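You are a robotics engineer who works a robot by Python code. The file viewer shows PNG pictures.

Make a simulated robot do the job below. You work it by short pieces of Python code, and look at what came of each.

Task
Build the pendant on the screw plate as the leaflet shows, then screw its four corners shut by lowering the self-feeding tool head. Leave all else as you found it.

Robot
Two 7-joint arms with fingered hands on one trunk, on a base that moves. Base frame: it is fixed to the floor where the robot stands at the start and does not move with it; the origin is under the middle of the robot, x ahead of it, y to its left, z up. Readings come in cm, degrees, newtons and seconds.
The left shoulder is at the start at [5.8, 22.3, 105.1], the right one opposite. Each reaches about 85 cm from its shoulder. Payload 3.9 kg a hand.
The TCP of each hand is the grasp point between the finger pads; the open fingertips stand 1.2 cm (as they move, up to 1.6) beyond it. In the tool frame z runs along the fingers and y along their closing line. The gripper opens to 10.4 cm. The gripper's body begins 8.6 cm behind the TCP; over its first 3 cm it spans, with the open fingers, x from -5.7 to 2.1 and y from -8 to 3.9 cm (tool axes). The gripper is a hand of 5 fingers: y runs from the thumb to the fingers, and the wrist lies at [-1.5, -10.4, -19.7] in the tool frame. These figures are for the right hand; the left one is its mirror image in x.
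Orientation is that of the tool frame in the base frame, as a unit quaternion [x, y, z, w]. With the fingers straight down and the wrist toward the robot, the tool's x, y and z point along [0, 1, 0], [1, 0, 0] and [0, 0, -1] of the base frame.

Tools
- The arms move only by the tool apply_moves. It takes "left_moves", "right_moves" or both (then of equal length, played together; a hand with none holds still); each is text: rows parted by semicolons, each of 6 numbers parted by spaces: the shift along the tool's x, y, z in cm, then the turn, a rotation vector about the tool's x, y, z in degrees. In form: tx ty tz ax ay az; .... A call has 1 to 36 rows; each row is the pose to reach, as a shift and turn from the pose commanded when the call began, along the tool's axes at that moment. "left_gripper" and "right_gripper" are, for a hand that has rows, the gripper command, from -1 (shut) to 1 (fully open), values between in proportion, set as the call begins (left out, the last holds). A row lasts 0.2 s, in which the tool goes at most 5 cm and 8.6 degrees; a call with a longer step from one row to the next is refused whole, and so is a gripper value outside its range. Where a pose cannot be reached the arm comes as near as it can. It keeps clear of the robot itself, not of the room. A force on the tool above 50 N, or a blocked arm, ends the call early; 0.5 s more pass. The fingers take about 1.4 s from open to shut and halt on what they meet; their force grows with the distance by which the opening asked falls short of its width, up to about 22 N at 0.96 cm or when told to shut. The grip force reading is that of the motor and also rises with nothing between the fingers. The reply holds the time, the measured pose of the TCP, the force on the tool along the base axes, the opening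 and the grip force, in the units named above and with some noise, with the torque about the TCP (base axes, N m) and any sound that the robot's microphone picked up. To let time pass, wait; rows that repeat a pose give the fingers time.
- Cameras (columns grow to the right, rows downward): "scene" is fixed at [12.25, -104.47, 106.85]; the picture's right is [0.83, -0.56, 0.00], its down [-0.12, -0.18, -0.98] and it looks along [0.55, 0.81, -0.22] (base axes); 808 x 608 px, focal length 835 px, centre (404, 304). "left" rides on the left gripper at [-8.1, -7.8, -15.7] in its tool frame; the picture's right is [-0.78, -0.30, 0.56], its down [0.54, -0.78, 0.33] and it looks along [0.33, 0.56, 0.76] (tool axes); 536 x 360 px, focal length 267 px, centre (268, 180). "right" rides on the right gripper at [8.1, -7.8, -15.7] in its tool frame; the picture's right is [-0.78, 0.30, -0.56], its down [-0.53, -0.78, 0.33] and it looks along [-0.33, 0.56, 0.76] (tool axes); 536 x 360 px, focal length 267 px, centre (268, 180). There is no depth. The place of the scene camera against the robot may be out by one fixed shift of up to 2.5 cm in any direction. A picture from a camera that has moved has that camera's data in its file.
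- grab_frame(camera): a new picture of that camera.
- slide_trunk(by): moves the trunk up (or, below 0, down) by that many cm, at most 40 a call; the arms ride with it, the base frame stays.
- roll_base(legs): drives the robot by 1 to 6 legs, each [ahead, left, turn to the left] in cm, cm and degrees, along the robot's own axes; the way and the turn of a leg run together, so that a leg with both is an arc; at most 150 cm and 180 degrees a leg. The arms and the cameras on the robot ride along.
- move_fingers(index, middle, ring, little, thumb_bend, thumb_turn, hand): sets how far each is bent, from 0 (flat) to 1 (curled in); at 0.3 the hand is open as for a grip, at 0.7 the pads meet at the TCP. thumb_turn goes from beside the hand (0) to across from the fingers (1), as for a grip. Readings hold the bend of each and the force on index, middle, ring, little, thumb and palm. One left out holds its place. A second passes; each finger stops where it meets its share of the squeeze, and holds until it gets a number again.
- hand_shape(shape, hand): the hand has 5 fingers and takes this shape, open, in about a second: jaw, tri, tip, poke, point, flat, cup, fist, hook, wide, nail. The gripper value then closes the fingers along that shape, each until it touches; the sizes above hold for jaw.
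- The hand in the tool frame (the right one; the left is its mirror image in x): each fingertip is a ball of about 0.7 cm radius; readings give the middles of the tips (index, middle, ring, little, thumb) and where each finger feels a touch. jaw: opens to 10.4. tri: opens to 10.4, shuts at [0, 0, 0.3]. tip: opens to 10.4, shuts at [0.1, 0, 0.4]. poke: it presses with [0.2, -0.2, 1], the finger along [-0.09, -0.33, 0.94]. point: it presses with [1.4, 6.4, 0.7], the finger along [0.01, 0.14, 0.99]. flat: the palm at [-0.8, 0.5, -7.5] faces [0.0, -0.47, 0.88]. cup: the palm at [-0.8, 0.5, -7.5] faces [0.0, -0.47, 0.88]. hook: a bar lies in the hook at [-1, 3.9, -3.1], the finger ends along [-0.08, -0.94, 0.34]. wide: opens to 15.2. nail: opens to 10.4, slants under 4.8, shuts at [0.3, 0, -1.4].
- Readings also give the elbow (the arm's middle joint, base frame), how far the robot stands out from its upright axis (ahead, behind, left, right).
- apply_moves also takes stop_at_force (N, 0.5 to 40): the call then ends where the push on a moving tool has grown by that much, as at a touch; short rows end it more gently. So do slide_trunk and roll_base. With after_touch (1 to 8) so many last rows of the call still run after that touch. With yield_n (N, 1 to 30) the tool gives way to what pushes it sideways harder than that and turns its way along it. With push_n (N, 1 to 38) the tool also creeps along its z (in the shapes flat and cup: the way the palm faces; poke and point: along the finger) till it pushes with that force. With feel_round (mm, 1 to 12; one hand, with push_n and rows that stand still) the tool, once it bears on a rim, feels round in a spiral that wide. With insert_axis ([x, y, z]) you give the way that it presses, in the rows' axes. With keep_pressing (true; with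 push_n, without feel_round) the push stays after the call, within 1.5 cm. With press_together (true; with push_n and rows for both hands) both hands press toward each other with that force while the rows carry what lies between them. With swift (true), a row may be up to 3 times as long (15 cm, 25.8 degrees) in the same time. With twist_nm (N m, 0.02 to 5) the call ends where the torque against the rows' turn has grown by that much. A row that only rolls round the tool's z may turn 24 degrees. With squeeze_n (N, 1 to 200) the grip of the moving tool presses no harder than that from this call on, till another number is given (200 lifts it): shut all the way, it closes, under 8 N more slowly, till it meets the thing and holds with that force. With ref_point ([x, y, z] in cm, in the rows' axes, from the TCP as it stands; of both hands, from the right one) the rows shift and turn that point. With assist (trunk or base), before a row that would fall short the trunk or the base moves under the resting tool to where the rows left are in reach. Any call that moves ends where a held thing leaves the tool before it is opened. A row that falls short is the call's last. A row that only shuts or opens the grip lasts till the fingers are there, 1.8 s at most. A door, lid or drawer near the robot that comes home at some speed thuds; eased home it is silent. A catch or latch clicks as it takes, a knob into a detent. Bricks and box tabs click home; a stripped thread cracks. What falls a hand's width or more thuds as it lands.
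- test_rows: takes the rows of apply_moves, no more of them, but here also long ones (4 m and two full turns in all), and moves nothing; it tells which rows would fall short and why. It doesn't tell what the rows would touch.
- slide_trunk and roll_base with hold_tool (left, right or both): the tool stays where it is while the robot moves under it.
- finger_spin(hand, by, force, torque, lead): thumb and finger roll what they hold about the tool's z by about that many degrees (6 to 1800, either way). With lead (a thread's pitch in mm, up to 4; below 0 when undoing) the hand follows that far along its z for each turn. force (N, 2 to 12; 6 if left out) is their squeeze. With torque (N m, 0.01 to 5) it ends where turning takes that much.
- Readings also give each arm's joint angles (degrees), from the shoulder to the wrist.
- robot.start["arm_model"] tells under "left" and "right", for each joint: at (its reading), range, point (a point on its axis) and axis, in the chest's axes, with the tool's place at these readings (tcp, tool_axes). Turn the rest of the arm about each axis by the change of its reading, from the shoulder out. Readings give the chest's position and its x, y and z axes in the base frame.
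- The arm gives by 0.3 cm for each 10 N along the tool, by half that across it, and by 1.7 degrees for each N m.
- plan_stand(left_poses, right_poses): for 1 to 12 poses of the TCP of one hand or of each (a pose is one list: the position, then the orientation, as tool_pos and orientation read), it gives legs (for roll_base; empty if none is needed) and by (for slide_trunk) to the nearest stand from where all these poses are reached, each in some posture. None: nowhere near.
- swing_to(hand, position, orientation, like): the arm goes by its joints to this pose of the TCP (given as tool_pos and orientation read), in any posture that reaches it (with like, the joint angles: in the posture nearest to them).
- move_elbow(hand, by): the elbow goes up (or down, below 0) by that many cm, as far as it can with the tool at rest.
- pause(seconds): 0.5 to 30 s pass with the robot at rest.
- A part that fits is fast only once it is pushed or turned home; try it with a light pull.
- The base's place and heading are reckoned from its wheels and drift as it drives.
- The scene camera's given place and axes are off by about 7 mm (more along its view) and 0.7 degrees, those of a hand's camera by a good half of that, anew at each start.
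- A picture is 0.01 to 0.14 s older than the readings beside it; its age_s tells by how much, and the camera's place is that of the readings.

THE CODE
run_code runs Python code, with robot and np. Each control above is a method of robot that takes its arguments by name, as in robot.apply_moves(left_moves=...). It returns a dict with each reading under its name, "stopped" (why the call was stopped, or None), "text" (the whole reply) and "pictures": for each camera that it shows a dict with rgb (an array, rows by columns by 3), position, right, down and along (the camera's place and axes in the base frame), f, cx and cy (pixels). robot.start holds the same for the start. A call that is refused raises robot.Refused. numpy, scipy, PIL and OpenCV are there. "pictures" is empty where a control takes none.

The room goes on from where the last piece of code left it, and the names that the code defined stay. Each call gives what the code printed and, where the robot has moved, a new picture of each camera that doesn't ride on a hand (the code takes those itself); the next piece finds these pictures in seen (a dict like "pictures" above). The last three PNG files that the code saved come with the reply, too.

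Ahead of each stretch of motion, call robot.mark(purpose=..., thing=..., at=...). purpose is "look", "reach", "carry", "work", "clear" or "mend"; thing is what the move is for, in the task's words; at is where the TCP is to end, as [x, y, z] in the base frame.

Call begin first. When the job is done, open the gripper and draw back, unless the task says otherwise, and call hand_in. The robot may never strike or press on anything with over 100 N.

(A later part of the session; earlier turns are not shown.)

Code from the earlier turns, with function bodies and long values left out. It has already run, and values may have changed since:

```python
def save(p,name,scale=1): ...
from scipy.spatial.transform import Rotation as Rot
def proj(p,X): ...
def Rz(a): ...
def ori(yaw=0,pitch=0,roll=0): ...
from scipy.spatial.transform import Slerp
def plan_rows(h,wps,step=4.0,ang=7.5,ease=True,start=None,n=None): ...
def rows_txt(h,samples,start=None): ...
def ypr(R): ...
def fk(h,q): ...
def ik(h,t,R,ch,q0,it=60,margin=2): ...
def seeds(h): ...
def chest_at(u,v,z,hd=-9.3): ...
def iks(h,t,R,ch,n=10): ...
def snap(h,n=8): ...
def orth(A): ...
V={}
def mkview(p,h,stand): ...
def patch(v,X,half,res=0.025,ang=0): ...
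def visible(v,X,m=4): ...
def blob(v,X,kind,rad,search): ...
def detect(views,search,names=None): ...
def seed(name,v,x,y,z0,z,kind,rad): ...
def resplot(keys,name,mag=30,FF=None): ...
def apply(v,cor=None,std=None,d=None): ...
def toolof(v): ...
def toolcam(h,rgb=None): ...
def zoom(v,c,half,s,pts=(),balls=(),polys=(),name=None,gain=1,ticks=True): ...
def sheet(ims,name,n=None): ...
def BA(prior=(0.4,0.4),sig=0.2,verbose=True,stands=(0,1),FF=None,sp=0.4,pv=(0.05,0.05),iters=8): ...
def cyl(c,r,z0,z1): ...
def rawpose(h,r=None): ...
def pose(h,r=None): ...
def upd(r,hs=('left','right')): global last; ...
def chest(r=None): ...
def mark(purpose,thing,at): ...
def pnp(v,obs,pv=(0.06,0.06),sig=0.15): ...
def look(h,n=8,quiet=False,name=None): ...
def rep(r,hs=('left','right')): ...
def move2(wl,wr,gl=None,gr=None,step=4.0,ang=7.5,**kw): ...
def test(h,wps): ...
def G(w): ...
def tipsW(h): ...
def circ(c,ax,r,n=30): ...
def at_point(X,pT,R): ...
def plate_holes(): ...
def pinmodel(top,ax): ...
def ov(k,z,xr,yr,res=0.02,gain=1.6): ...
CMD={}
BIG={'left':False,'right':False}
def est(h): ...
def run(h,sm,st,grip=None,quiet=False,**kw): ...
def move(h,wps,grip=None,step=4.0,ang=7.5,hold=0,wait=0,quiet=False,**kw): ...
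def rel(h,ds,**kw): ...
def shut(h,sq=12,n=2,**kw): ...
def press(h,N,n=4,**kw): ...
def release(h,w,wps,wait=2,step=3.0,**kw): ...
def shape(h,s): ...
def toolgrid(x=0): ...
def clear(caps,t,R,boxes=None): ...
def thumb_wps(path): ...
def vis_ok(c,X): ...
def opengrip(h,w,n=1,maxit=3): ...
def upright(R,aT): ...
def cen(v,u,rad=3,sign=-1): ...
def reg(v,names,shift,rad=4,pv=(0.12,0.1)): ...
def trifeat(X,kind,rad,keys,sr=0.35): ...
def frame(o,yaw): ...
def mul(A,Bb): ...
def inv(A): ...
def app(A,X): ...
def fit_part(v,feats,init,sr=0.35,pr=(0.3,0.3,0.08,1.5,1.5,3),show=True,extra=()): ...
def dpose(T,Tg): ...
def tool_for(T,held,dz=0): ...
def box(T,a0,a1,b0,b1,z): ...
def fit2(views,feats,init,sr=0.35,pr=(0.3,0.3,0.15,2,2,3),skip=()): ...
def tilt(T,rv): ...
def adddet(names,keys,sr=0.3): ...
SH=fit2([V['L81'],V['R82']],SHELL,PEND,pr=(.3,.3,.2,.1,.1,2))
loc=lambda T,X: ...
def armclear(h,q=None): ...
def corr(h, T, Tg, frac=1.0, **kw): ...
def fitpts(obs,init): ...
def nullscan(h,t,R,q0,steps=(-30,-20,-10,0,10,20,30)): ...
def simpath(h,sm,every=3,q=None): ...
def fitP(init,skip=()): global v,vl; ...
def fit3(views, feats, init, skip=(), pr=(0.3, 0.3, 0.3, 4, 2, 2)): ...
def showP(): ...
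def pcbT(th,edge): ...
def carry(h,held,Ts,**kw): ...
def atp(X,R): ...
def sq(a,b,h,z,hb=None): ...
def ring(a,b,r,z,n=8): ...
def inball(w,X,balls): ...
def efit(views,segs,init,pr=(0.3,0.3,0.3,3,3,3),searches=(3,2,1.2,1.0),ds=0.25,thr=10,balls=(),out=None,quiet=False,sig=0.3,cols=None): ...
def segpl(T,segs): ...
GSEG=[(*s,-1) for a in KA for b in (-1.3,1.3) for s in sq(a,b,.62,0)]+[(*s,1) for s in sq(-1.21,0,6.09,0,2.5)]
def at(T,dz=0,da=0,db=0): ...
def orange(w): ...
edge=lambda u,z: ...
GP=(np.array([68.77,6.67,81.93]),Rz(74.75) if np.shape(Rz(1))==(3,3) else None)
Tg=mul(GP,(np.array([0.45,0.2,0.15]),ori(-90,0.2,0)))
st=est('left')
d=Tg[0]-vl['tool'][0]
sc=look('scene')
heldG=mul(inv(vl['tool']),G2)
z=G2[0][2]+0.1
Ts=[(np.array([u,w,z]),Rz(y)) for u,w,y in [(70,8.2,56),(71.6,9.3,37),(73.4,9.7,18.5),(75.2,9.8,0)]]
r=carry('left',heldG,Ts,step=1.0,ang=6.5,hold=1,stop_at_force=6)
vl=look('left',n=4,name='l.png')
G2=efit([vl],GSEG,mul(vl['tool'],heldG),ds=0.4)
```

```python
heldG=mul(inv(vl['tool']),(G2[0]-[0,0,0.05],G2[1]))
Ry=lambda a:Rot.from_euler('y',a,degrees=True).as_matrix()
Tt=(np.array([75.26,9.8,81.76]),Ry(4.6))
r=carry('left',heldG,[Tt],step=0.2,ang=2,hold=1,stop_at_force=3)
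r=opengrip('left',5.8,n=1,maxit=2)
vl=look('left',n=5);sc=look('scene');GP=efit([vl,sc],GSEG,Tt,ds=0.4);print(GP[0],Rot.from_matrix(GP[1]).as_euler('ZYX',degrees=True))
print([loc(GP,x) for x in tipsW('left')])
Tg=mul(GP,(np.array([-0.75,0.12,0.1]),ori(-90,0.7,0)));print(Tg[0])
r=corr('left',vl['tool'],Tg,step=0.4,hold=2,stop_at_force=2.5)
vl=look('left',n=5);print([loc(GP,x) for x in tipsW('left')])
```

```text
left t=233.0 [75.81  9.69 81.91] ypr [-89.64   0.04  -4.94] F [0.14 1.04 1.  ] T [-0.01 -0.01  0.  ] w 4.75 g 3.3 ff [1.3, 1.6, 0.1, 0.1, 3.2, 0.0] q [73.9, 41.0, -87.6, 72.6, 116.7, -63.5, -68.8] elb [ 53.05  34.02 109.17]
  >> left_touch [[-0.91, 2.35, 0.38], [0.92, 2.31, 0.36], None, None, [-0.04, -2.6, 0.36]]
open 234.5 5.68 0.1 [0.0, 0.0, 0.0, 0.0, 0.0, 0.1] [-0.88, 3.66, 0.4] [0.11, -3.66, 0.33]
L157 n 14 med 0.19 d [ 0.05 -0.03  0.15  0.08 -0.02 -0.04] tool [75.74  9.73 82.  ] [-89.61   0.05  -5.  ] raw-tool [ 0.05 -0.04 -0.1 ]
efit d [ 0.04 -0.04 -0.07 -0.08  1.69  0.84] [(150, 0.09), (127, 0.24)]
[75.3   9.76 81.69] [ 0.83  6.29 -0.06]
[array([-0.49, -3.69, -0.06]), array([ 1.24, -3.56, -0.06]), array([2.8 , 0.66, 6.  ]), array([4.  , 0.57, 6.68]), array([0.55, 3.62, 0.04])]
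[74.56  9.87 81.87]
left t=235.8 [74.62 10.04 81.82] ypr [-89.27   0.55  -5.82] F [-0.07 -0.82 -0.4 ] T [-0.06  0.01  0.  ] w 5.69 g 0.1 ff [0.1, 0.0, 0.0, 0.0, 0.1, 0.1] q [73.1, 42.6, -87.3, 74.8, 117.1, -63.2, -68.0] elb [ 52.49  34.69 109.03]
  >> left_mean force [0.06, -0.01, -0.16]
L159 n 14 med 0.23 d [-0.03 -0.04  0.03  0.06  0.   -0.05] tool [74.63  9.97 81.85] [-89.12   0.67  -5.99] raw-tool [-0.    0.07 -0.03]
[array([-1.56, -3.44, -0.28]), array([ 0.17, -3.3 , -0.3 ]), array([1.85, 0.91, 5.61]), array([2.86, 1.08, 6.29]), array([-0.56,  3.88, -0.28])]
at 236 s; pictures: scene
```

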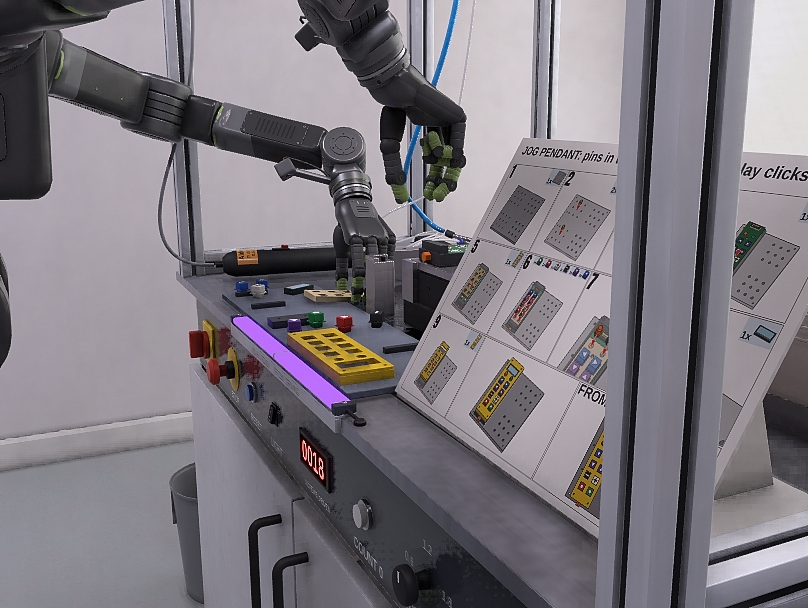

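```python
r=shut('left',3,3)
for i in range(2):
    if r['left_finger forces'][4]>2: break
    r=shut('left',3,2)
vl=look('left',n=4);G2=efit([vl],GSEG,GP,ds=0.4,pr=(0.3,0.3,0.03,0.5,0.5,3));print(dpose(G2,GP))
heldG=mul(inv(vl['tool']),G2);print(heldG[0])
mark('carry','guide plate',tool_for(SH,heldG,2.9)[0])
r=carry('left',heldG,[(G2[0]+[0,0,1.6],np.eye(3))],step=0.5,ang=2,hold=1)
print(r['left_fingertips'])
vl=look('left',n=4);G3=efit([vl],GSEG,mul(vl['tool'],heldG),ds=0.4);print(dpose(mul(inv(vl['tool']),G3),heldG))
```

```text
left t=237.2 [74.62 10.04 81.83] ypr [-89.27   0.55  -5.82] F [-0.02 -0.51  0.7 ] T [ 0.01  0.02 -0.02] w 4.58 g 3.6 ff [1.5, 1.4, 0.1, 0.1, 2.8, 0.0] q [73.1, 42.6, -87.3, 74.8, 117.1, -63.2, -67.9] elb [ 52.49  34.69 109.03]
  >> left_mean force [-0.09, -0.15, 0.11]
  >> left_touch [[-0.96, 2.36, 0.29], [0.88, 2.5, 0.39], None, None, [0.04, -2.58, 0.3]]
[[-0.85, 2.96, 0.39], [0.96, 3.0, 0.35], [2.5, -0.7, -5.94], [3.66, -0.66, -6.61], [-0.04, -3.15, 0.26]]
L160 n 13 med 0.3 d [-0.02 -0.03  0.04  0.04  0.02 -0.03] tool [74.63  9.99 81.87] [-89.14   0.63  -6.  ] raw-tool [-0.01  0.05 -0.04]
efit d [ 0.02  0.24  0.03 -0.27  0.25 -0.48] [(129, 0.06)]
[ 0.02  0.24  0.03 -0.27  0.25 -0.48]
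[ 0.7  -0.01  0.08]
left t=238.4 [74.61  9.82 83.4 ] ypr [-89.63   0.31   0.48] F [-0.44  0.23 -0.6 ] T [0.02 0.   0.  ] w 4.58 g 2.7 ff [1.3, 1.4, 0.1, 0.0, 2.7, 0.0] q [74.0, 46.5, -86.9, 82.8, 112.9, -58.1, -66.0] elb [ 50.93  36.48 109.75]
  >> left_touch [[-0.87, 2.47, 0.48], [0.87, 2.34, 0.44], None, None, [-0.1, -2.64, 0.35]]
[[-0.85, 2.96, 0.39], [0.96, 3.0, 0.35], [2.45, -0.55, -5.99], [3.66, -0.66, -6.61], [-0.04, -3.15, 0.26]]
L161 n 15 med 0.21 d [ 0.13 -0.01  0.05 -0.06  0.01 -0.02] tool [74.59  9.92 83.38] [-89.49   0.42   0.37] raw-tool [ 0.02 -0.1   0.02]
efit d [-0.05  0.06  0.08 -0.13 -2.36 -0.28] [(125, 0.09)]
[-0.05 -0.06 -0.08 -0.15  2.36  0.3 ]
at 238 s; pictures: scene
```

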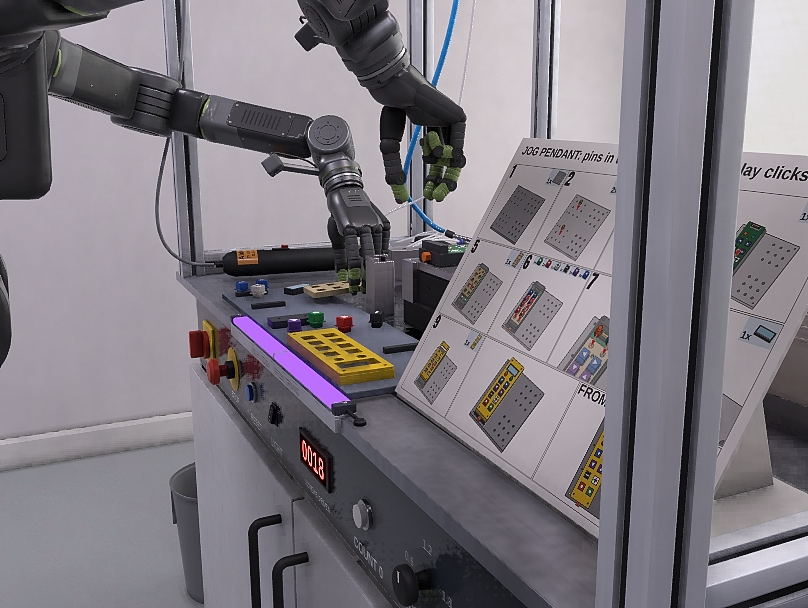

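```python
h1=mul(inv(vl['tool']),G3)
r=upd(robot.pause(seconds=1.0));rep(r,('left',))
vl=look('left',n=4);G3=efit([vl],GSEG,mul(vl['tool'],h1),ds=0.4);h2=mul(inv(vl['tool']),G3);print(dpose(h2,h1),h2[0])
```

```text
left t=239.4 [74.54  9.81 83.43] ypr [-89.63   0.32   0.37] F [ 0.53 -0.12  0.  ] T [-0.02 -0.    0.03] w 4.58 g 3.1 ff [1.2, 1.4, 0.0, 0.1, 2.7, 0.0] q [73.9, 46.5, -86.9, 82.8, 112.9, -58.1, -66.1] elb [ 50.93  36.48 109.75]
  >> left_mean force [-0.14, -0.32, -0.31]
  >> left_touch [[-0.86, 2.4, 0.39], [0.81, 2.41, 0.41], None, None, [0.01, -2.6, 0.33]]
L162 n 15 med 0.19 d [ 0.11  0.02  0.05 -0.08 -0.05 -0.03] tool [74.55  9.92 83.33] [-89.49   0.48   0.33] raw-tool [-0.01 -0.11  0.1 ]
efit d [-0.    0.    0.01  0.02 -0.06  0.03] [(125, 0.09)]
[-0.   -0.   -0.01  0.02  0.06 -0.03] [ 0.65 -0.07 -0.01]
at 239 s; pictures: scene
```

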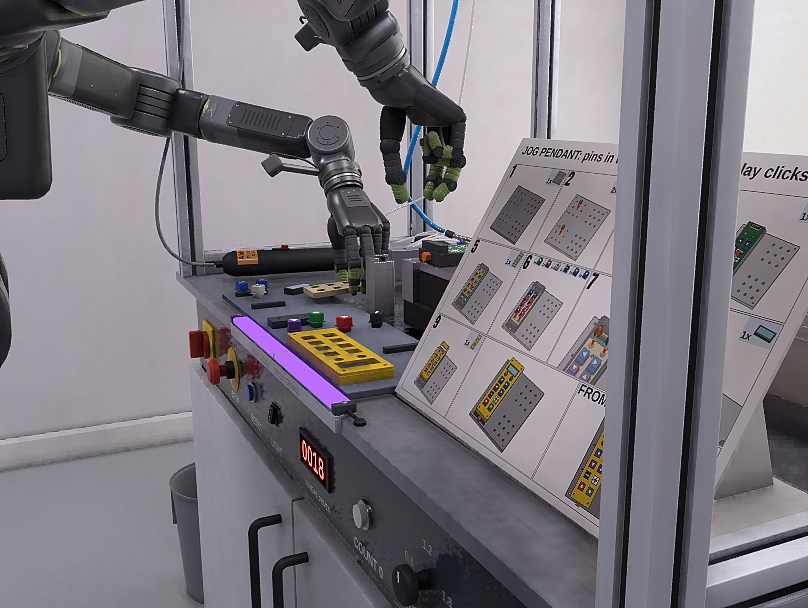

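```python
heldG=h2
def smooth(start,wps,vmax=1.6,amax=7.0,rnd=2.0,ramp=3):
    """rounded polyline with eased ends -> samples"""
    fine=[start]+plan_rows('left',wps,0.1,0.45,start=start)
    P=np.array([f[0] for f in fine]);Rs=Rot.from_matrix([f[1] for f in fine])
    k=max(1,int(rnd/0.1));n=len(P)
    Pp=np.r_[2*P[0]-P[np.clip(np.arange(k,0,-1),0,n-1)],P,2*P[-1]-P[np.clip(n-1-np.arange(1,k+1),0,n-1)]]
    ker=np.hanning(2*k+1);ker/=ker.sum();P=np.stack([np.convolve(Pp[:,i],ker,'valid') for i in range(3)],1)
    c=np.maximum(np.linalg.norm(np.diff(P,axis=0),axis=1)/vmax,np.degrees((Rs[:-1].inv()*Rs[1:]).magnitude())/amax)+1e-9
    S=np.r_[0,np.cumsum(c)];L=S[-1]
    N=int(np.ceil(L+ramp-1)) if L>ramp else int(np.ceil(2*np.sqrt(L*ramp)-1)); N=max(N,1)
    w=np.minimum(np.minimum(np.arange(1,N+1),np.arange(N,0,-1))/ramp,1);s=np.cumsum(w)/w.sum()*L;s[-1]=L
    sl=Slerp(S,Rs);return [(np.array([np.interp(x,S,P[:,i]) for i in range(3)]),sl(min(x,L)).as_matrix()) for x in s]
def glide(h,wps,grip=None,vmax=1.6,amax=7.0,rnd=2.0,ramp=3,hold=1,quiet=False,**kw):
    st=est(h);sm=smooth(st,[(np.array(p,float),R) for p,R in wps],vmax,amax,rnd,ramp);sm+=[sm[-1]]*hold
    assert len(sm)<=36,len(sm)
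    return run(h,sm,st,grip,quiet,**kw)
Tg=tool_for(SH,heldG,4.1);print(Tg[0],ypr(Tg[1]))
t,R=est('left')
r=glide('left',[(np.array([77,9.5,94.2]),R),(Tg[0]+[-0.5,1.5,1.2],Tg[1]),Tg],vmax=1.6,rnd=3,hold=2)
vl=look('left',n=5);v=look('right',n=5)
G2=efit([vl],GSEG,mul(vl['tool'],heldG),ds=0.4);print(dpose(G2,SH))
G2=efit([vl,v],GSEG,G2,ds=0.4);print(dpose(G2,SH))
heldG=mul(inv(vl['tool']),G2);print(heldG[0],orange(vl))
sheet([zoom(vl,(315,225),80,6,polys=segpl(G2,GSEG),gain=1.2),zoom(v,proj(v,G2[0]),60,8,polys=segpl(G2,GSEG),gain=1.2)],'z.png');save(vl,'l.png',2.5)
```

```text
[85.64 -9.85 93.14] [-89.38   0.22  -1.85]
left t=245.2 [85.43 -9.9  93.25] ypr [-89.75  -0.12  -1.39] F [-0.05  0.3   0.  ] T [ 0.02 -0.01 -0.03] w 4.58 g 2.9 ff [1.3, 1.4, 0.0, 0.0, 2.7, 0.0] q [86.4, 5.5, -83.6, 38.9, 114.7, -70.9, -62.2] elb [ 60.58  15.44 113.92]
  >> left_mean force [0.02, -0.19, -0.31]
  >> left_touch [[-0.88, 2.36, 0.49], [0.89, 2.39, 0.44], None, None, [0.01, -2.56, 0.34]]
L163 n 13 med 0.14 d [ 0.13 -0.04 -0.04  0.02  0.11  0.07] tool [85.57 -9.94 93.28] [-89.69   0.02  -1.56] raw-tool [-0.14  0.04 -0.03]
R164 n 16 med 0.15 d [ 0.02 -0.01 -0.04  0.04 -0.13 -0.06] tool [ 72.03 -18.09  99.04] [10.22  0.3   0.51] raw-tool [-0.05 -0.03 -0.05]
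efit d [ 0.02 -0.01 -0.02 -0.13 -0.14 -0.01] [(119, 0.09)]
[-0.06 -0.11  4.22  0.07 -0.43 -0.32]
efit d [ 0.02 -0.03 -0.05 -0.34 -0.62  0.13] [(118, 0.08), (180, 0.1)]
[-0.03 -0.13  4.16 -0.27 -1.05 -0.19]
[ 0.69 -0.04  0.07] [(array([467.,  30.]), 3), (array([396., 186.]), 224)]
at 245 s; pictures: scene, z.png, l.png
```

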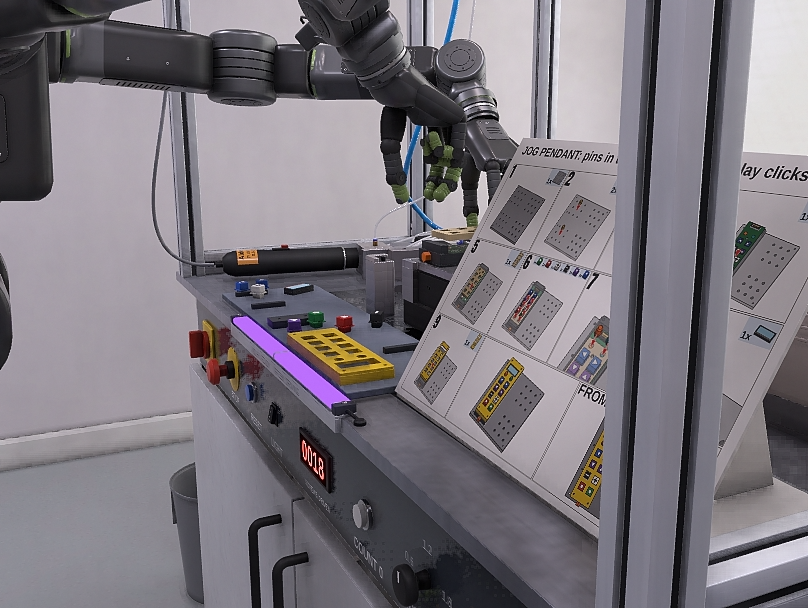

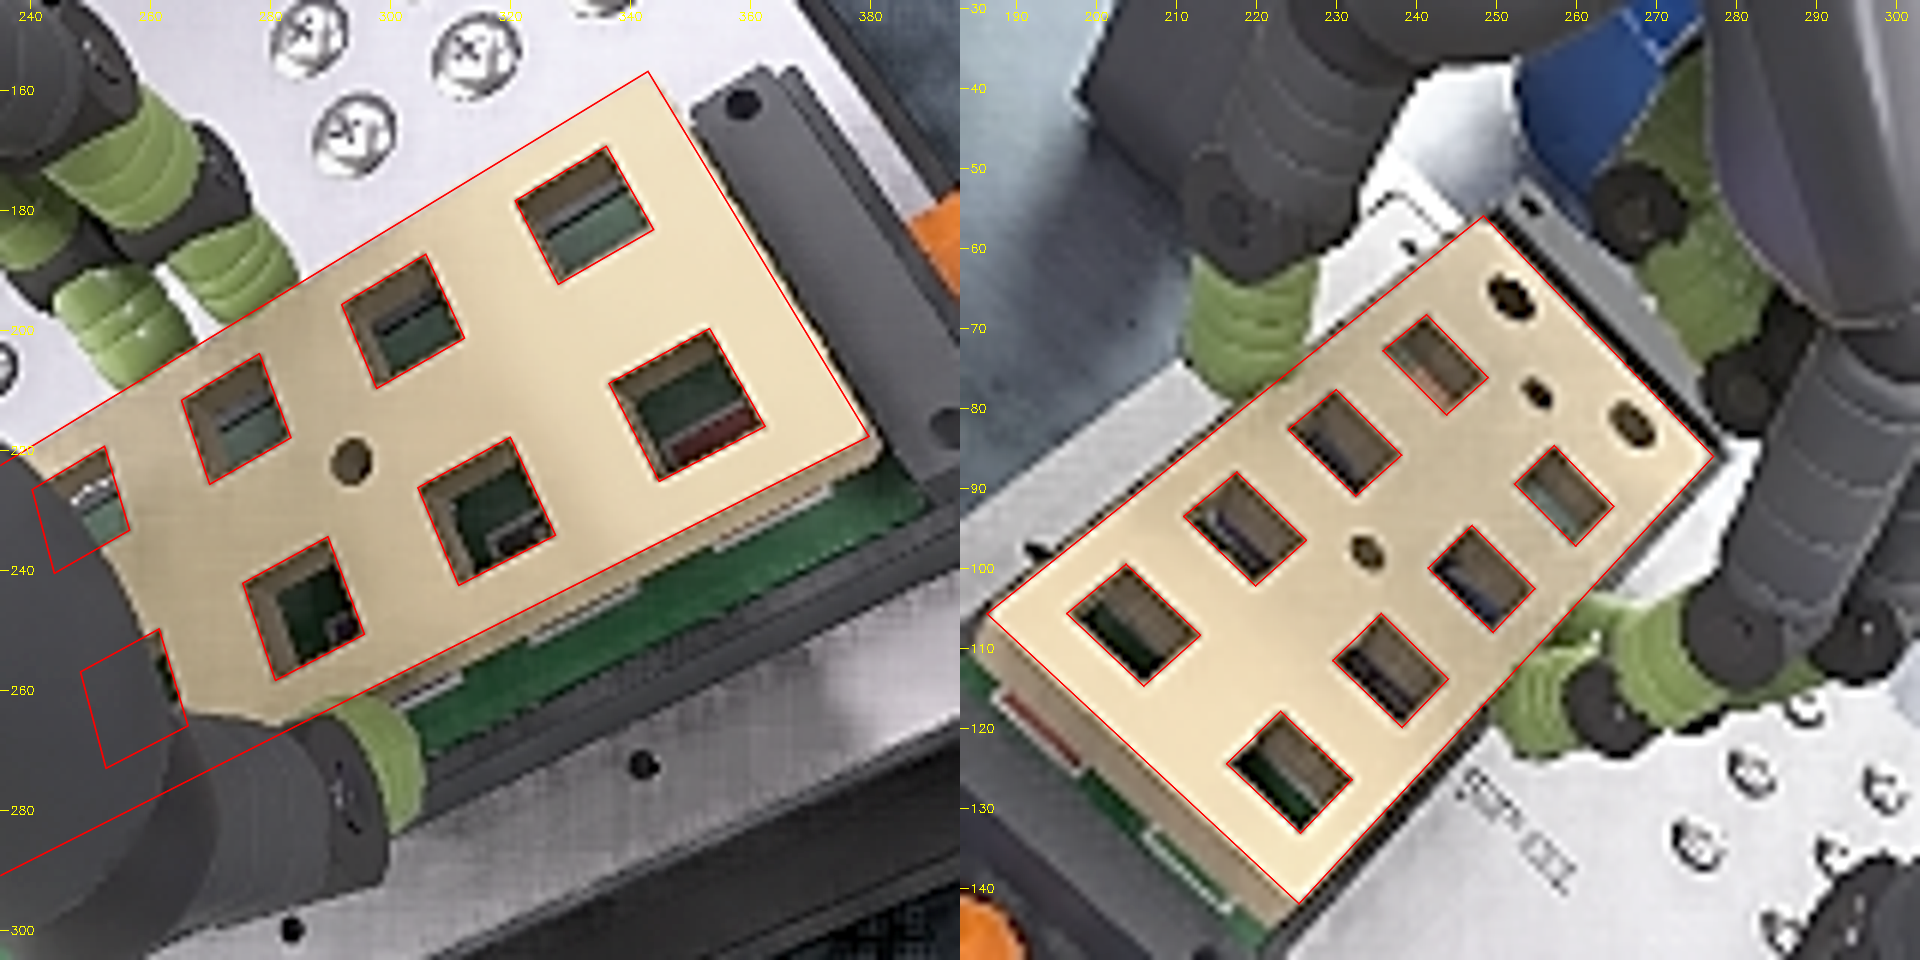

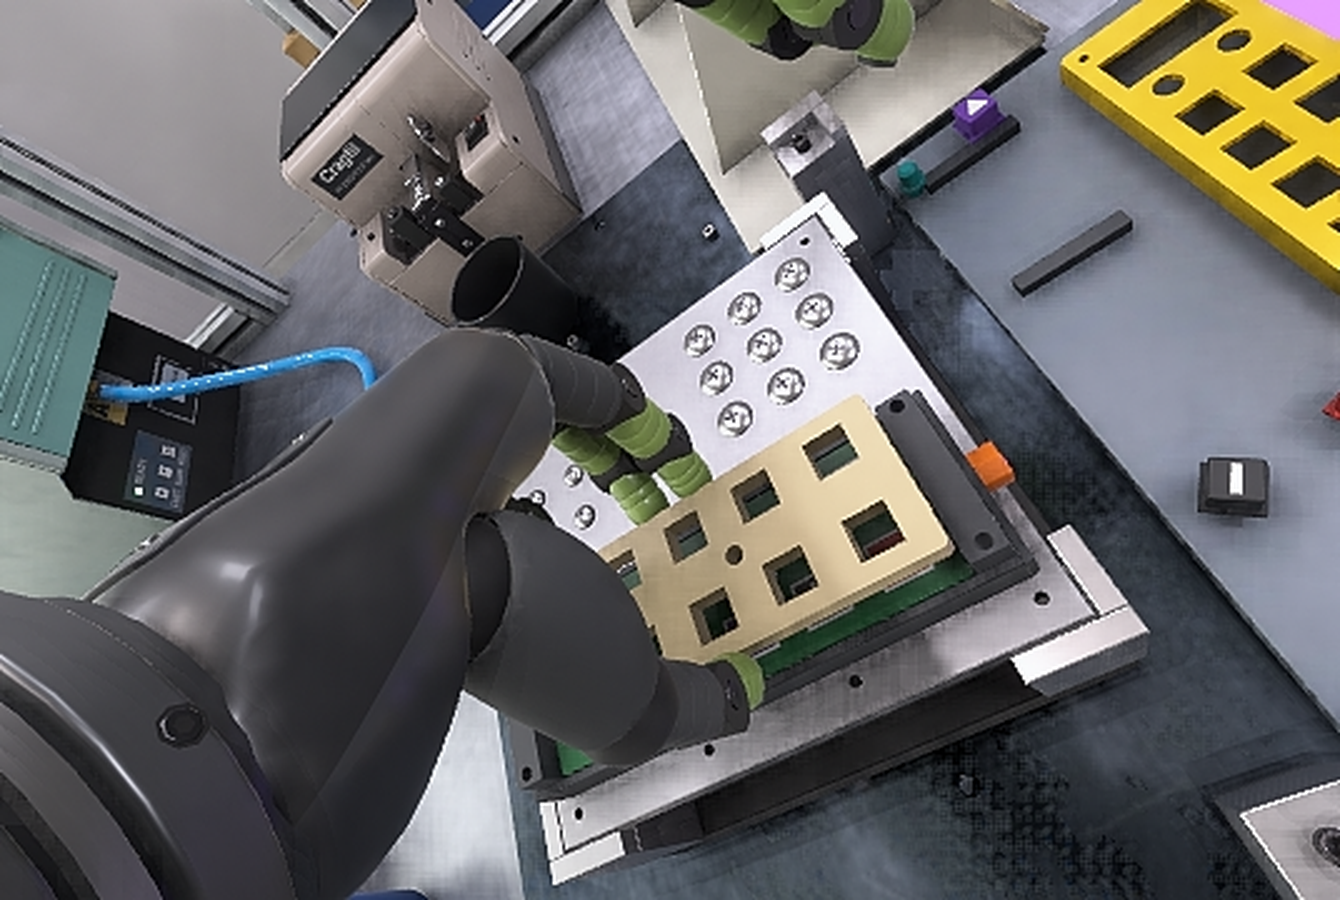

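```python
def fitG():
    global v,vl,G2,heldG
    vl=look('left',n=5,quiet=True);v=look('right',n=5,quiet=True)
    G2=efit([vl,v],GSEG,mul(vl['tool'],heldG),ds=0.4);print('plate',dpose(G2,SH));heldG=mul(inv(vl['tool']),G2)
r=corr('left',G2,at(SH,3.62,0.04),step=0.2,hold=2,stop_at_force=3);fitG()
```

```text
left t=246.4 [85.58 -9.84 92.58] ypr [-89.29  -0.14  -2.77] F [ 0.03 -0.2   0.1 ] T [-0.02  0.01  0.  ] w 4.58 g 2.8 ff [1.3, 1.4, 0.0, 0.0, 2.7, 0.0] q [86.0, 4.1, -83.3, 35.7, 115.1, -72.1, -63.2] elb [ 60.59  14.61 113.62]
  >> left_mean force [0.51, -0.02, -0.43]
  >> left_touch [[-0.89, 2.44, 0.37], [0.84, 2.42, 0.38], None, None, [-0.04, -2.58, 0.24]]
efit d [ 0.   -0.01 -0.   -0.06 -0.1  -0.04] [(116, 0.08), (180, 0.12)]
plate [ 0.08 -0.02  3.61 -0.26  0.13  0.23]
at 246 s; pictures: scene
```

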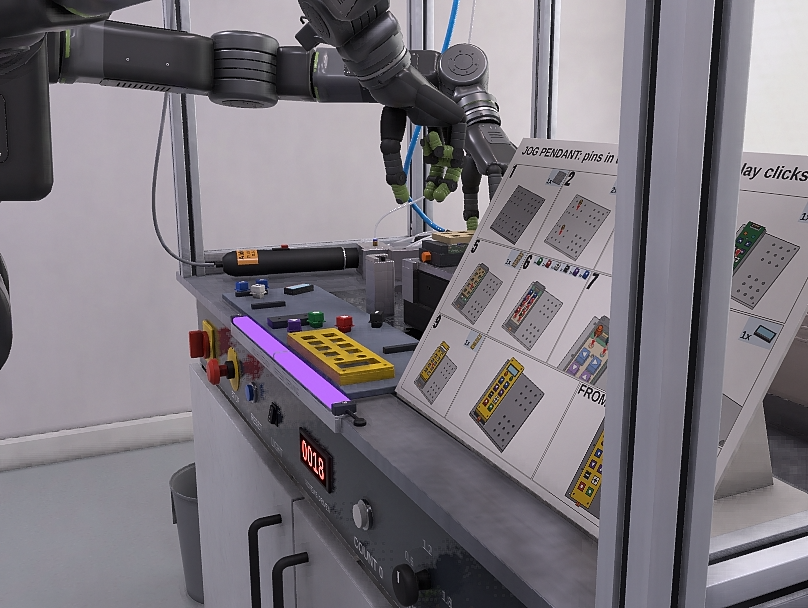

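```python
r=corr('left',G2,at(SH,2.92,0.04),step=0.15,hold=1,stop_at_force=2.5);fitG()
sheet([zoom(vl,(315,225),80,6,polys=segpl(G2,GSEG),gain=1.2),zoom(v,proj(v,G2[0]),60,8,gain=1.2)],'z.png')
```

```text
left t=248.0 [85.67 -9.78 91.9 ] ypr [-89.76  -0.6   -2.58] F [0.25 0.95 1.8 ] T [-0.02 -0.02  0.  ] w 4.58 g 3.3 ff [1.3, 2.4, 0.1, 0.1, 2.8, 0.0] q [85.8, 3.7, -85.3, 34.7, 116.5, -71.4, -64.5] elb [ 60.58  14.29 113.66]
  >> left_touch [[-0.9, 2.42, 0.44], [1.01, 2.62, 0.64], None, None, [-0.06, -2.63, 0.32]]
efit d [-0.02  0.03  0.05  0.2  -0.57  0.12] [(119, 0.11), (180, 0.1)]
plate [ 0.05  0.04  2.91  0.47 -0.59 -0.09]
at 248 s; pictures: scene, z.png
```

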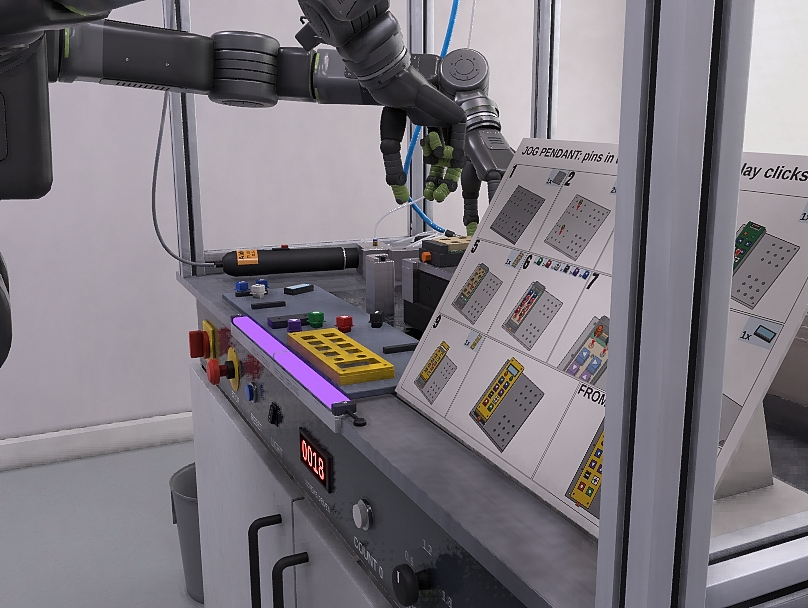

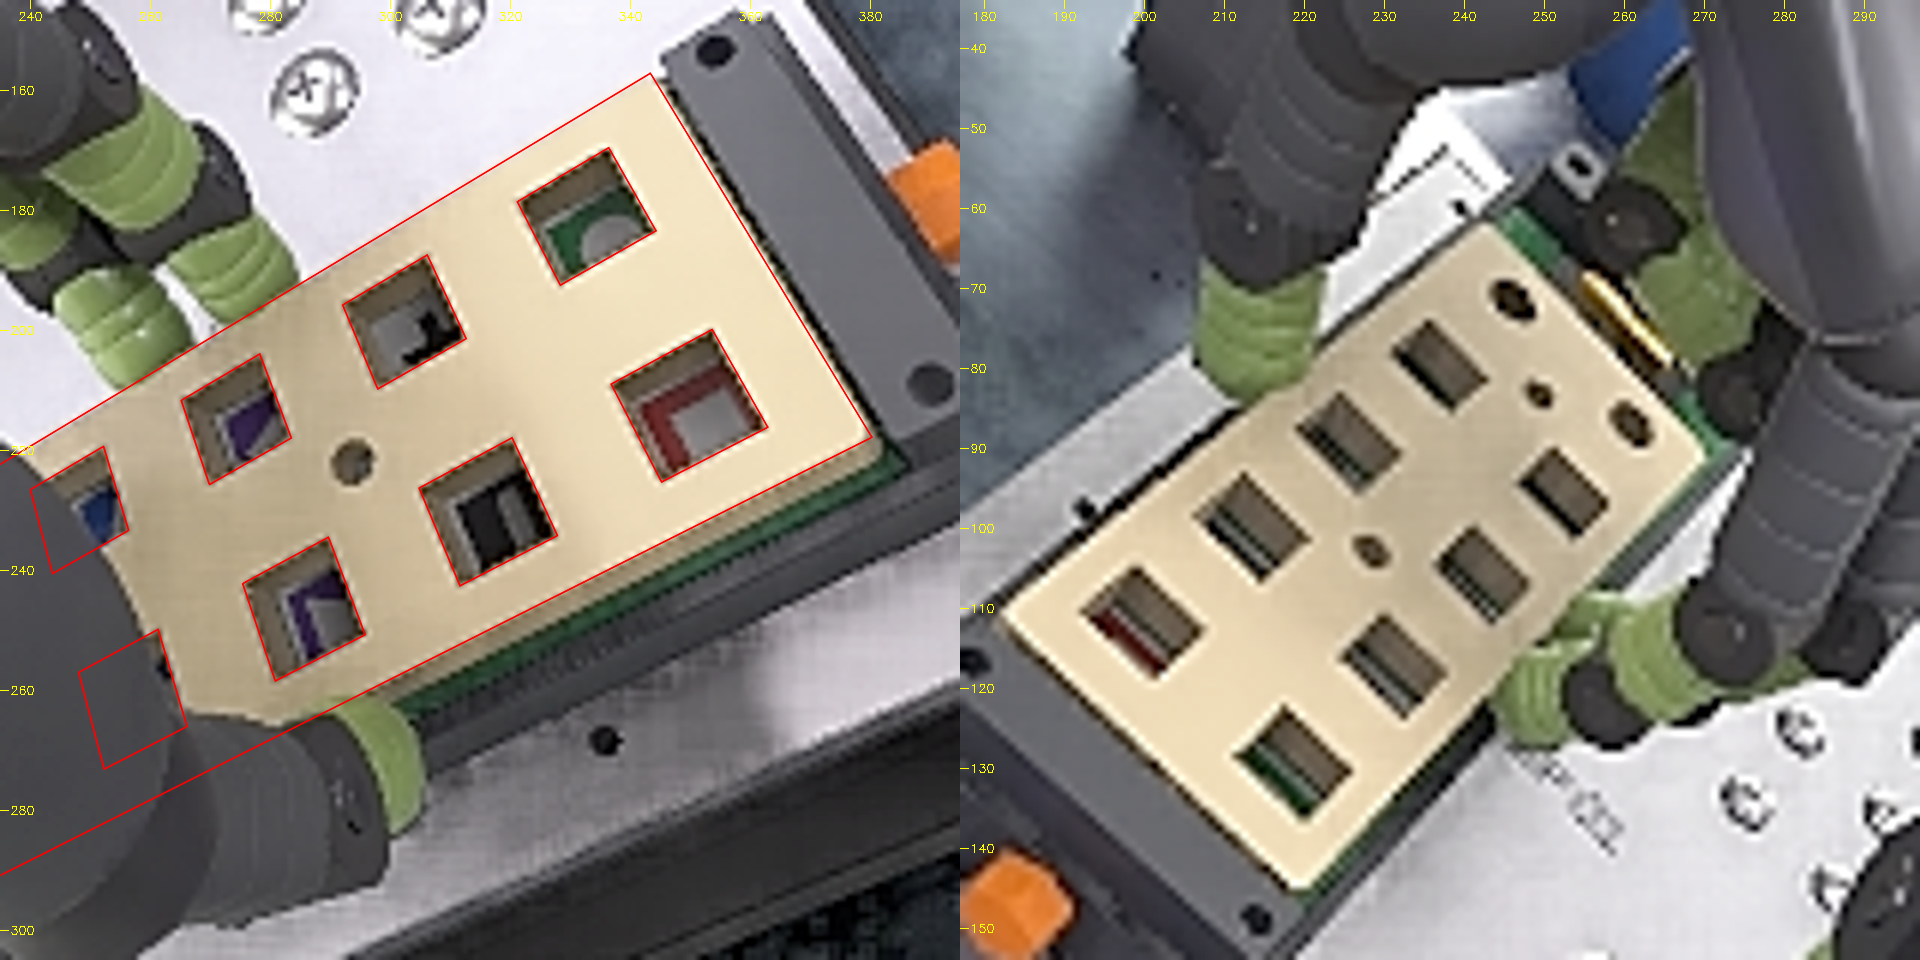

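```python
mark('clear','guide plate',est('left')[0]+[0,0,4])
r=opengrip('left',6.2,n=1,maxit=2)
vl=look('left',n=5,quiet=True);v=look('right',n=5,quiet=True)
GS=efit([vl,v],GSEG,at(SH,2.52,0.04),ds=0.4);print('plate',dpose(GS,SH))
sheet([zoom(vl,(315,225),80,6,polys=segpl(GS,GSEG),gain=1.2),zoom(v,proj(v,G2[0]),60,8,gain=1.2)],'z.png')
```

```text
open 249.6 6.44 0.1 [0.1, 0.1, 0.1, 0.0, 0.0, 0.1] [-0.86, 3.77, 0.32] [-0.03, -4.03, 0.29]
efit d [ 0.03  0.04  0.03  0.36 -0.26 -0.04] [(140, 0.14), (180, 0.11)]
plate [ 0.06  0.04  2.55  0.36 -0.26 -0.04]
at 250 s; pictures: scene, z.png
```

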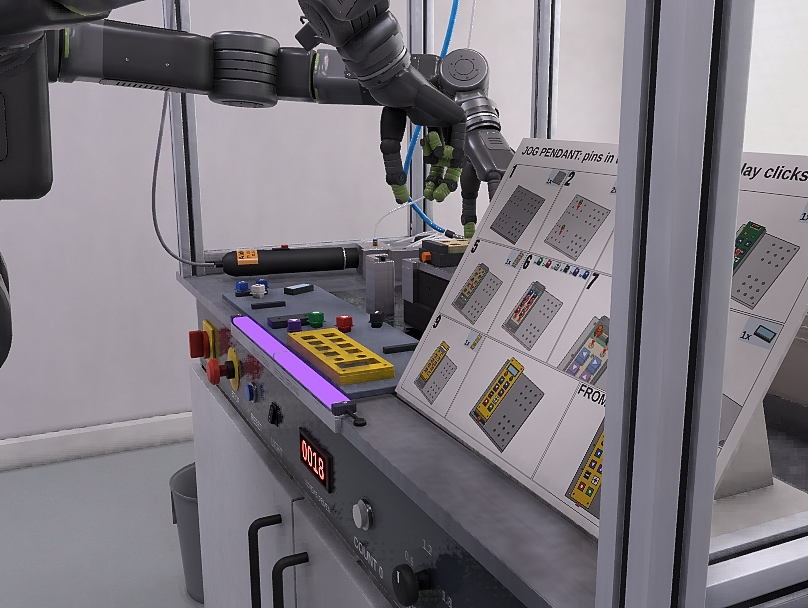

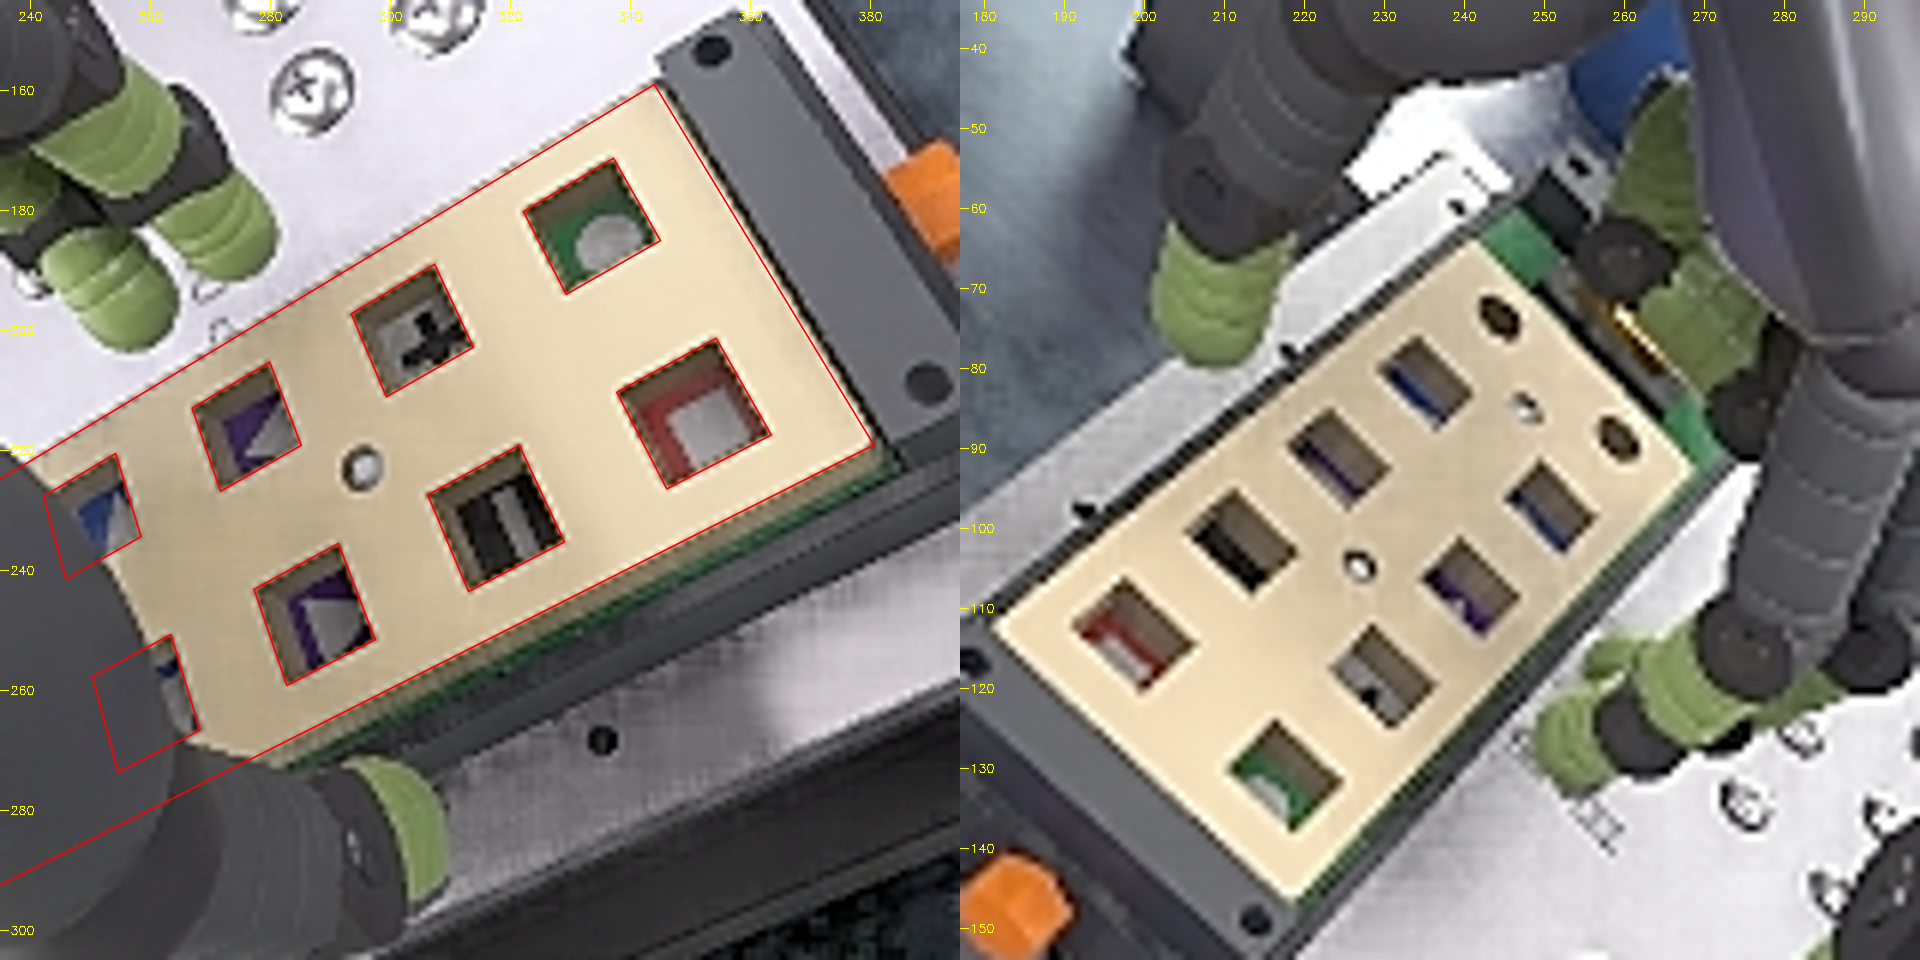

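```python
def poly(P,z,pol):
    P=np.c_[np.array(P,float),np.full(len(P),z)];return [(P[i],P[(i+1)%len(P)],pol) for i in range(len(P))]
SYM={'sq':poly([(-.37,-.37),(.37,-.37),(.37,.37),(-.37,.37)],0.01,1),'ci':[(*s,1) for s in ring(0,0,.41,0.01,10)],
 'bar':poly([(-.14,-.53),(.14,-.53),(.14,.53),(-.14,.53)],0.01,1),'tri':poly([(-.38,-.5),(.55,0),(-.38,.5)],0.01,1),
 'plus':poly([(.53,-.13),(.53,.13),(.13,.13),(.13,.53),(-.13,.53),(-.13,.13),(-.53,.13),(-.53,-.13),(-.13,-.13),(-.13,-.53),(.13,-.53),(.13,-.13)],0.01,-1)}
KD=dict(c=0.75,h=1.2,f=0.9,s=0.575,H=1.98)
def keysegs(kind,stem=False):
    def f(w,T):
        c=loc(T,w['position']);S=list(SYM[kind]);h=KD['c'];fl=KD['f']
        N=[np.array(n) for n in [(0,-1),(1,0),(0,1),(-1,0)]];vis=[c[:2]@n>h for n in N]
        top=sq(0,0,h-0.02,-0.03);fla=sq(0,0,fl,-KD['h']-0.04);st=sq(0,0,KD['s'],-KD['H'])
        for i in range(4):
            if not vis[i]: S.append(top[i])
            else:
                S.append(fla[i])
                if stem: S.append(st[i])
            if vis[i]!=vis[i-1]:
                P=top[i][0]*[0.98,0.98,0];S.append((P+[0,0,-0.1],P+[0,0,-KD['h']+0.25]))
        return S
    return f
def kfit(kind,T,views,pr=(0.3,0.3,0.05,0.3,0.3,6),**kw): return efit(views,keysegs(kind),T,pr=pr,ds=0.14,searches=(2.5,1.5,1.0),thr=8,**kw)
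def kshow(w,kind,T,half=22,s=14): return zoom(w,proj(w,app(T,[0,0,-0.6])),half,s,polys=segpl(T,keysegs(kind,True)(w,T)),gain=1.4,ticks=False)
KEY={'R':('sq',frame([66.28,-8.52,83.15],20)),'G':('ci',frame([63.89,-4.74,83.15],12)),'P':('tri',frame([60.14,-7.34,83.13],-105)),'K':('bar',frame([70.89,-8.08,83.13],-35))}
ims=[]
for n,(kind,T0) in KEY.items():
    ws=[V[k] for k in ('L141','L143','L152','L156','R151','L163') if visible(V[k],T0[0],14)]
    T1=kfit(kind,T0,ws);KEY[n]=(kind,T1);print(n,T1[0],Rot.from_matrix(T1[1]).as_euler('ZYX',degrees=True))
    ims+=[kshow(w,kind,T1,s=11) for w in (V['L143'],V['L156'] if n!='P' else V['L141'],V['R151'])]+[kshow(sc,kind,T1,11,22)]
sheet(ims,'k.png',4)
```

```text
efit d [ 0.01  0.   -0.02  0.11 -0.17 -1.05] [(74, 0.11), (74, 0.18), (76, 0.13), (69, 0.15), (76, 0.18)]
R [66.29 -8.52 83.13] [18.95 -0.2   0.05]
efit d [ 0.01 -0.   -0.02  0.01 -0.04 -0.66] [(66, 0.08), (66, 0.16), (66, 0.14), (58, 0.12), (66, 0.17)]
G [63.9  -4.74 83.13] [11.34 -0.04 -0.  ]
efit d [-0.02 -0.09 -0.02 -0.18  0.01 -0.95] [(69, 0.2), (77, 0.19)]
P [60.12 -7.43 83.11] [-105.95   -0.18    0.04]
efit d [-0.   -0.   -0.    0.11 -0.1  -1.92] [(61, 0.14), (72, 0.12), (60, 0.16), (68, 0.2), (70, 0.13), (69, 0.19)]
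K [70.89 -8.08 83.13] [-36.92  -0.01   0.15]
at 250 s; pictures: k.png
```

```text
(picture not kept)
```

```python
KD.update(c=0.71,f=0.88,h=1.15)
def glide2(wl,wr,gl=None,gr=None,vmax=3.0,amax=7.8,rnd=2.5,hold=1,**kw):
    sl_,sr_=est('left'),est('right')
    def mk(st,w,f): return smooth(st,[(np.array(p,float),R) for p,R in w],vmax*f,amax*f,rnd,2)
    a,b=mk(sl_,wl,1),mk(sr_,wr,1);n=max(len(a),len(b))
    a+=[a[-1]]*(n+hold-len(a));b+=[b[-1]]*(n+hold-len(b));assert len(a)<=36,len(a)
    k=dict(left_moves=rows_txt('left',a,sl_),right_moves=rows_txt('right',b,sr_))
    if gl is not None: k['left_gripper']=float(gl)
    if gr is not None: k['right_gripper']=float(gr)
    r=upd(robot.apply_moves(**k,**kw))
    for h,s in (('left',a),('right',b)):
        BIG[h]=True;CMD[h]=s[-1]
        if r['stopped']: CMD.pop(h,None)
    rep(r);return r
TK=KEY['K'][1]
mark('reach','black key',TK[0])
r=shape('right','tip')
t,R=est('left')
wl=[(t+[0,0,4.5],R),(np.array([76,3,97]),ori(-86)),(np.array([62.5,18.5,94]),ori(-80))]
wr=[(np.array([71.5,-13,93]),ori(-15)),(TK[0]+[0,0,3.5],ori(-37))]
st=est('right');wr=[(st[0]+[0,0,-0.5],st[1])]+wr
r=glide2(wl,wr,gr=G(2.6),vmax=2.6)
v=look('right',name='r.png');vl=look('left',name='l.png');print(orange(vl),orange(v),r['right_fingertips'])
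```

```text
[[0.03, 5.59, 0.37], [-0.87, -0.46, -4.39], [-2.46, -0.66, -5.58], [-3.61, -0.76, -6.17], [-0.02, -5.77, 0.31]] 9.57
left t=255.1 [62.49 18.59 93.88] ypr [-80.     0.46   0.11] F [-0.18 -0.13  0.2 ] T [ 0.01 -0.02  0.  ] w 6.4 g 0.1 ff [0.0, 0.0, 0.1, 0.0, 0.1, 0.1] q [84.1, 77.9, -87.2, 115.5, 114.3, -59.7, -51.2] elb [ 36.84  46.13 115.53]
right t=255.1 [70.95 -7.88 86.6 ] ypr [-36.75  -0.09  -0.21] F [ 1.07  0.27 -1.2 ] T [-0.03 -0.02  0.  ] w 2.7 g 0.0 ff [0.1, 0.0, 0.0, 0.0, 0.1, 0.0] q [88.8, 6.5, -105.3, 97.8, 56.2, -99.4, 130.8] elb [ 61.04 -32.02 114.56]
R171 n 10 med 0.19 d [-0.13 -0.01  0.02 -0.02 -0.06  0.06] tool [71.05 -7.93 86.64] [-36.76  -0.01  -0.22] raw-tool [-0.1   0.05 -0.04]
L172 n 23 med 0.12 d [-0.03  0.06 -0.01 -0.04 -0.03 -0.07] tool [62.5  18.59 93.87] [-79.87   0.47   0.14] raw-tool [-0.01  0.    0.01]
[(array([184.,  94.]), 33), (array([533., 212.]), 11), (array([526., 223.]), 19), (array([534., 314.]), 17)] [(array([282.,  64.]), 10), (array([297., 119.]), 234), (array([341., 309.]), 3), (array([377., 316.]), 3), (array([323., 318.]), 4), (array([378., 320.]), 4), (array([328., 336.]), 4), (array([329., 340.]), 3), (array([331., 348.]), 3)] [[0.12, 2.02, 0.44], [-0.85, -0.41, -4.68], [-2.53, -0.67, -5.49], [-3.61, -0.76, -6.17], [0.12, -2.13, 0.35]]
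at 255 s; pictures: scene, r.png, l.png
```

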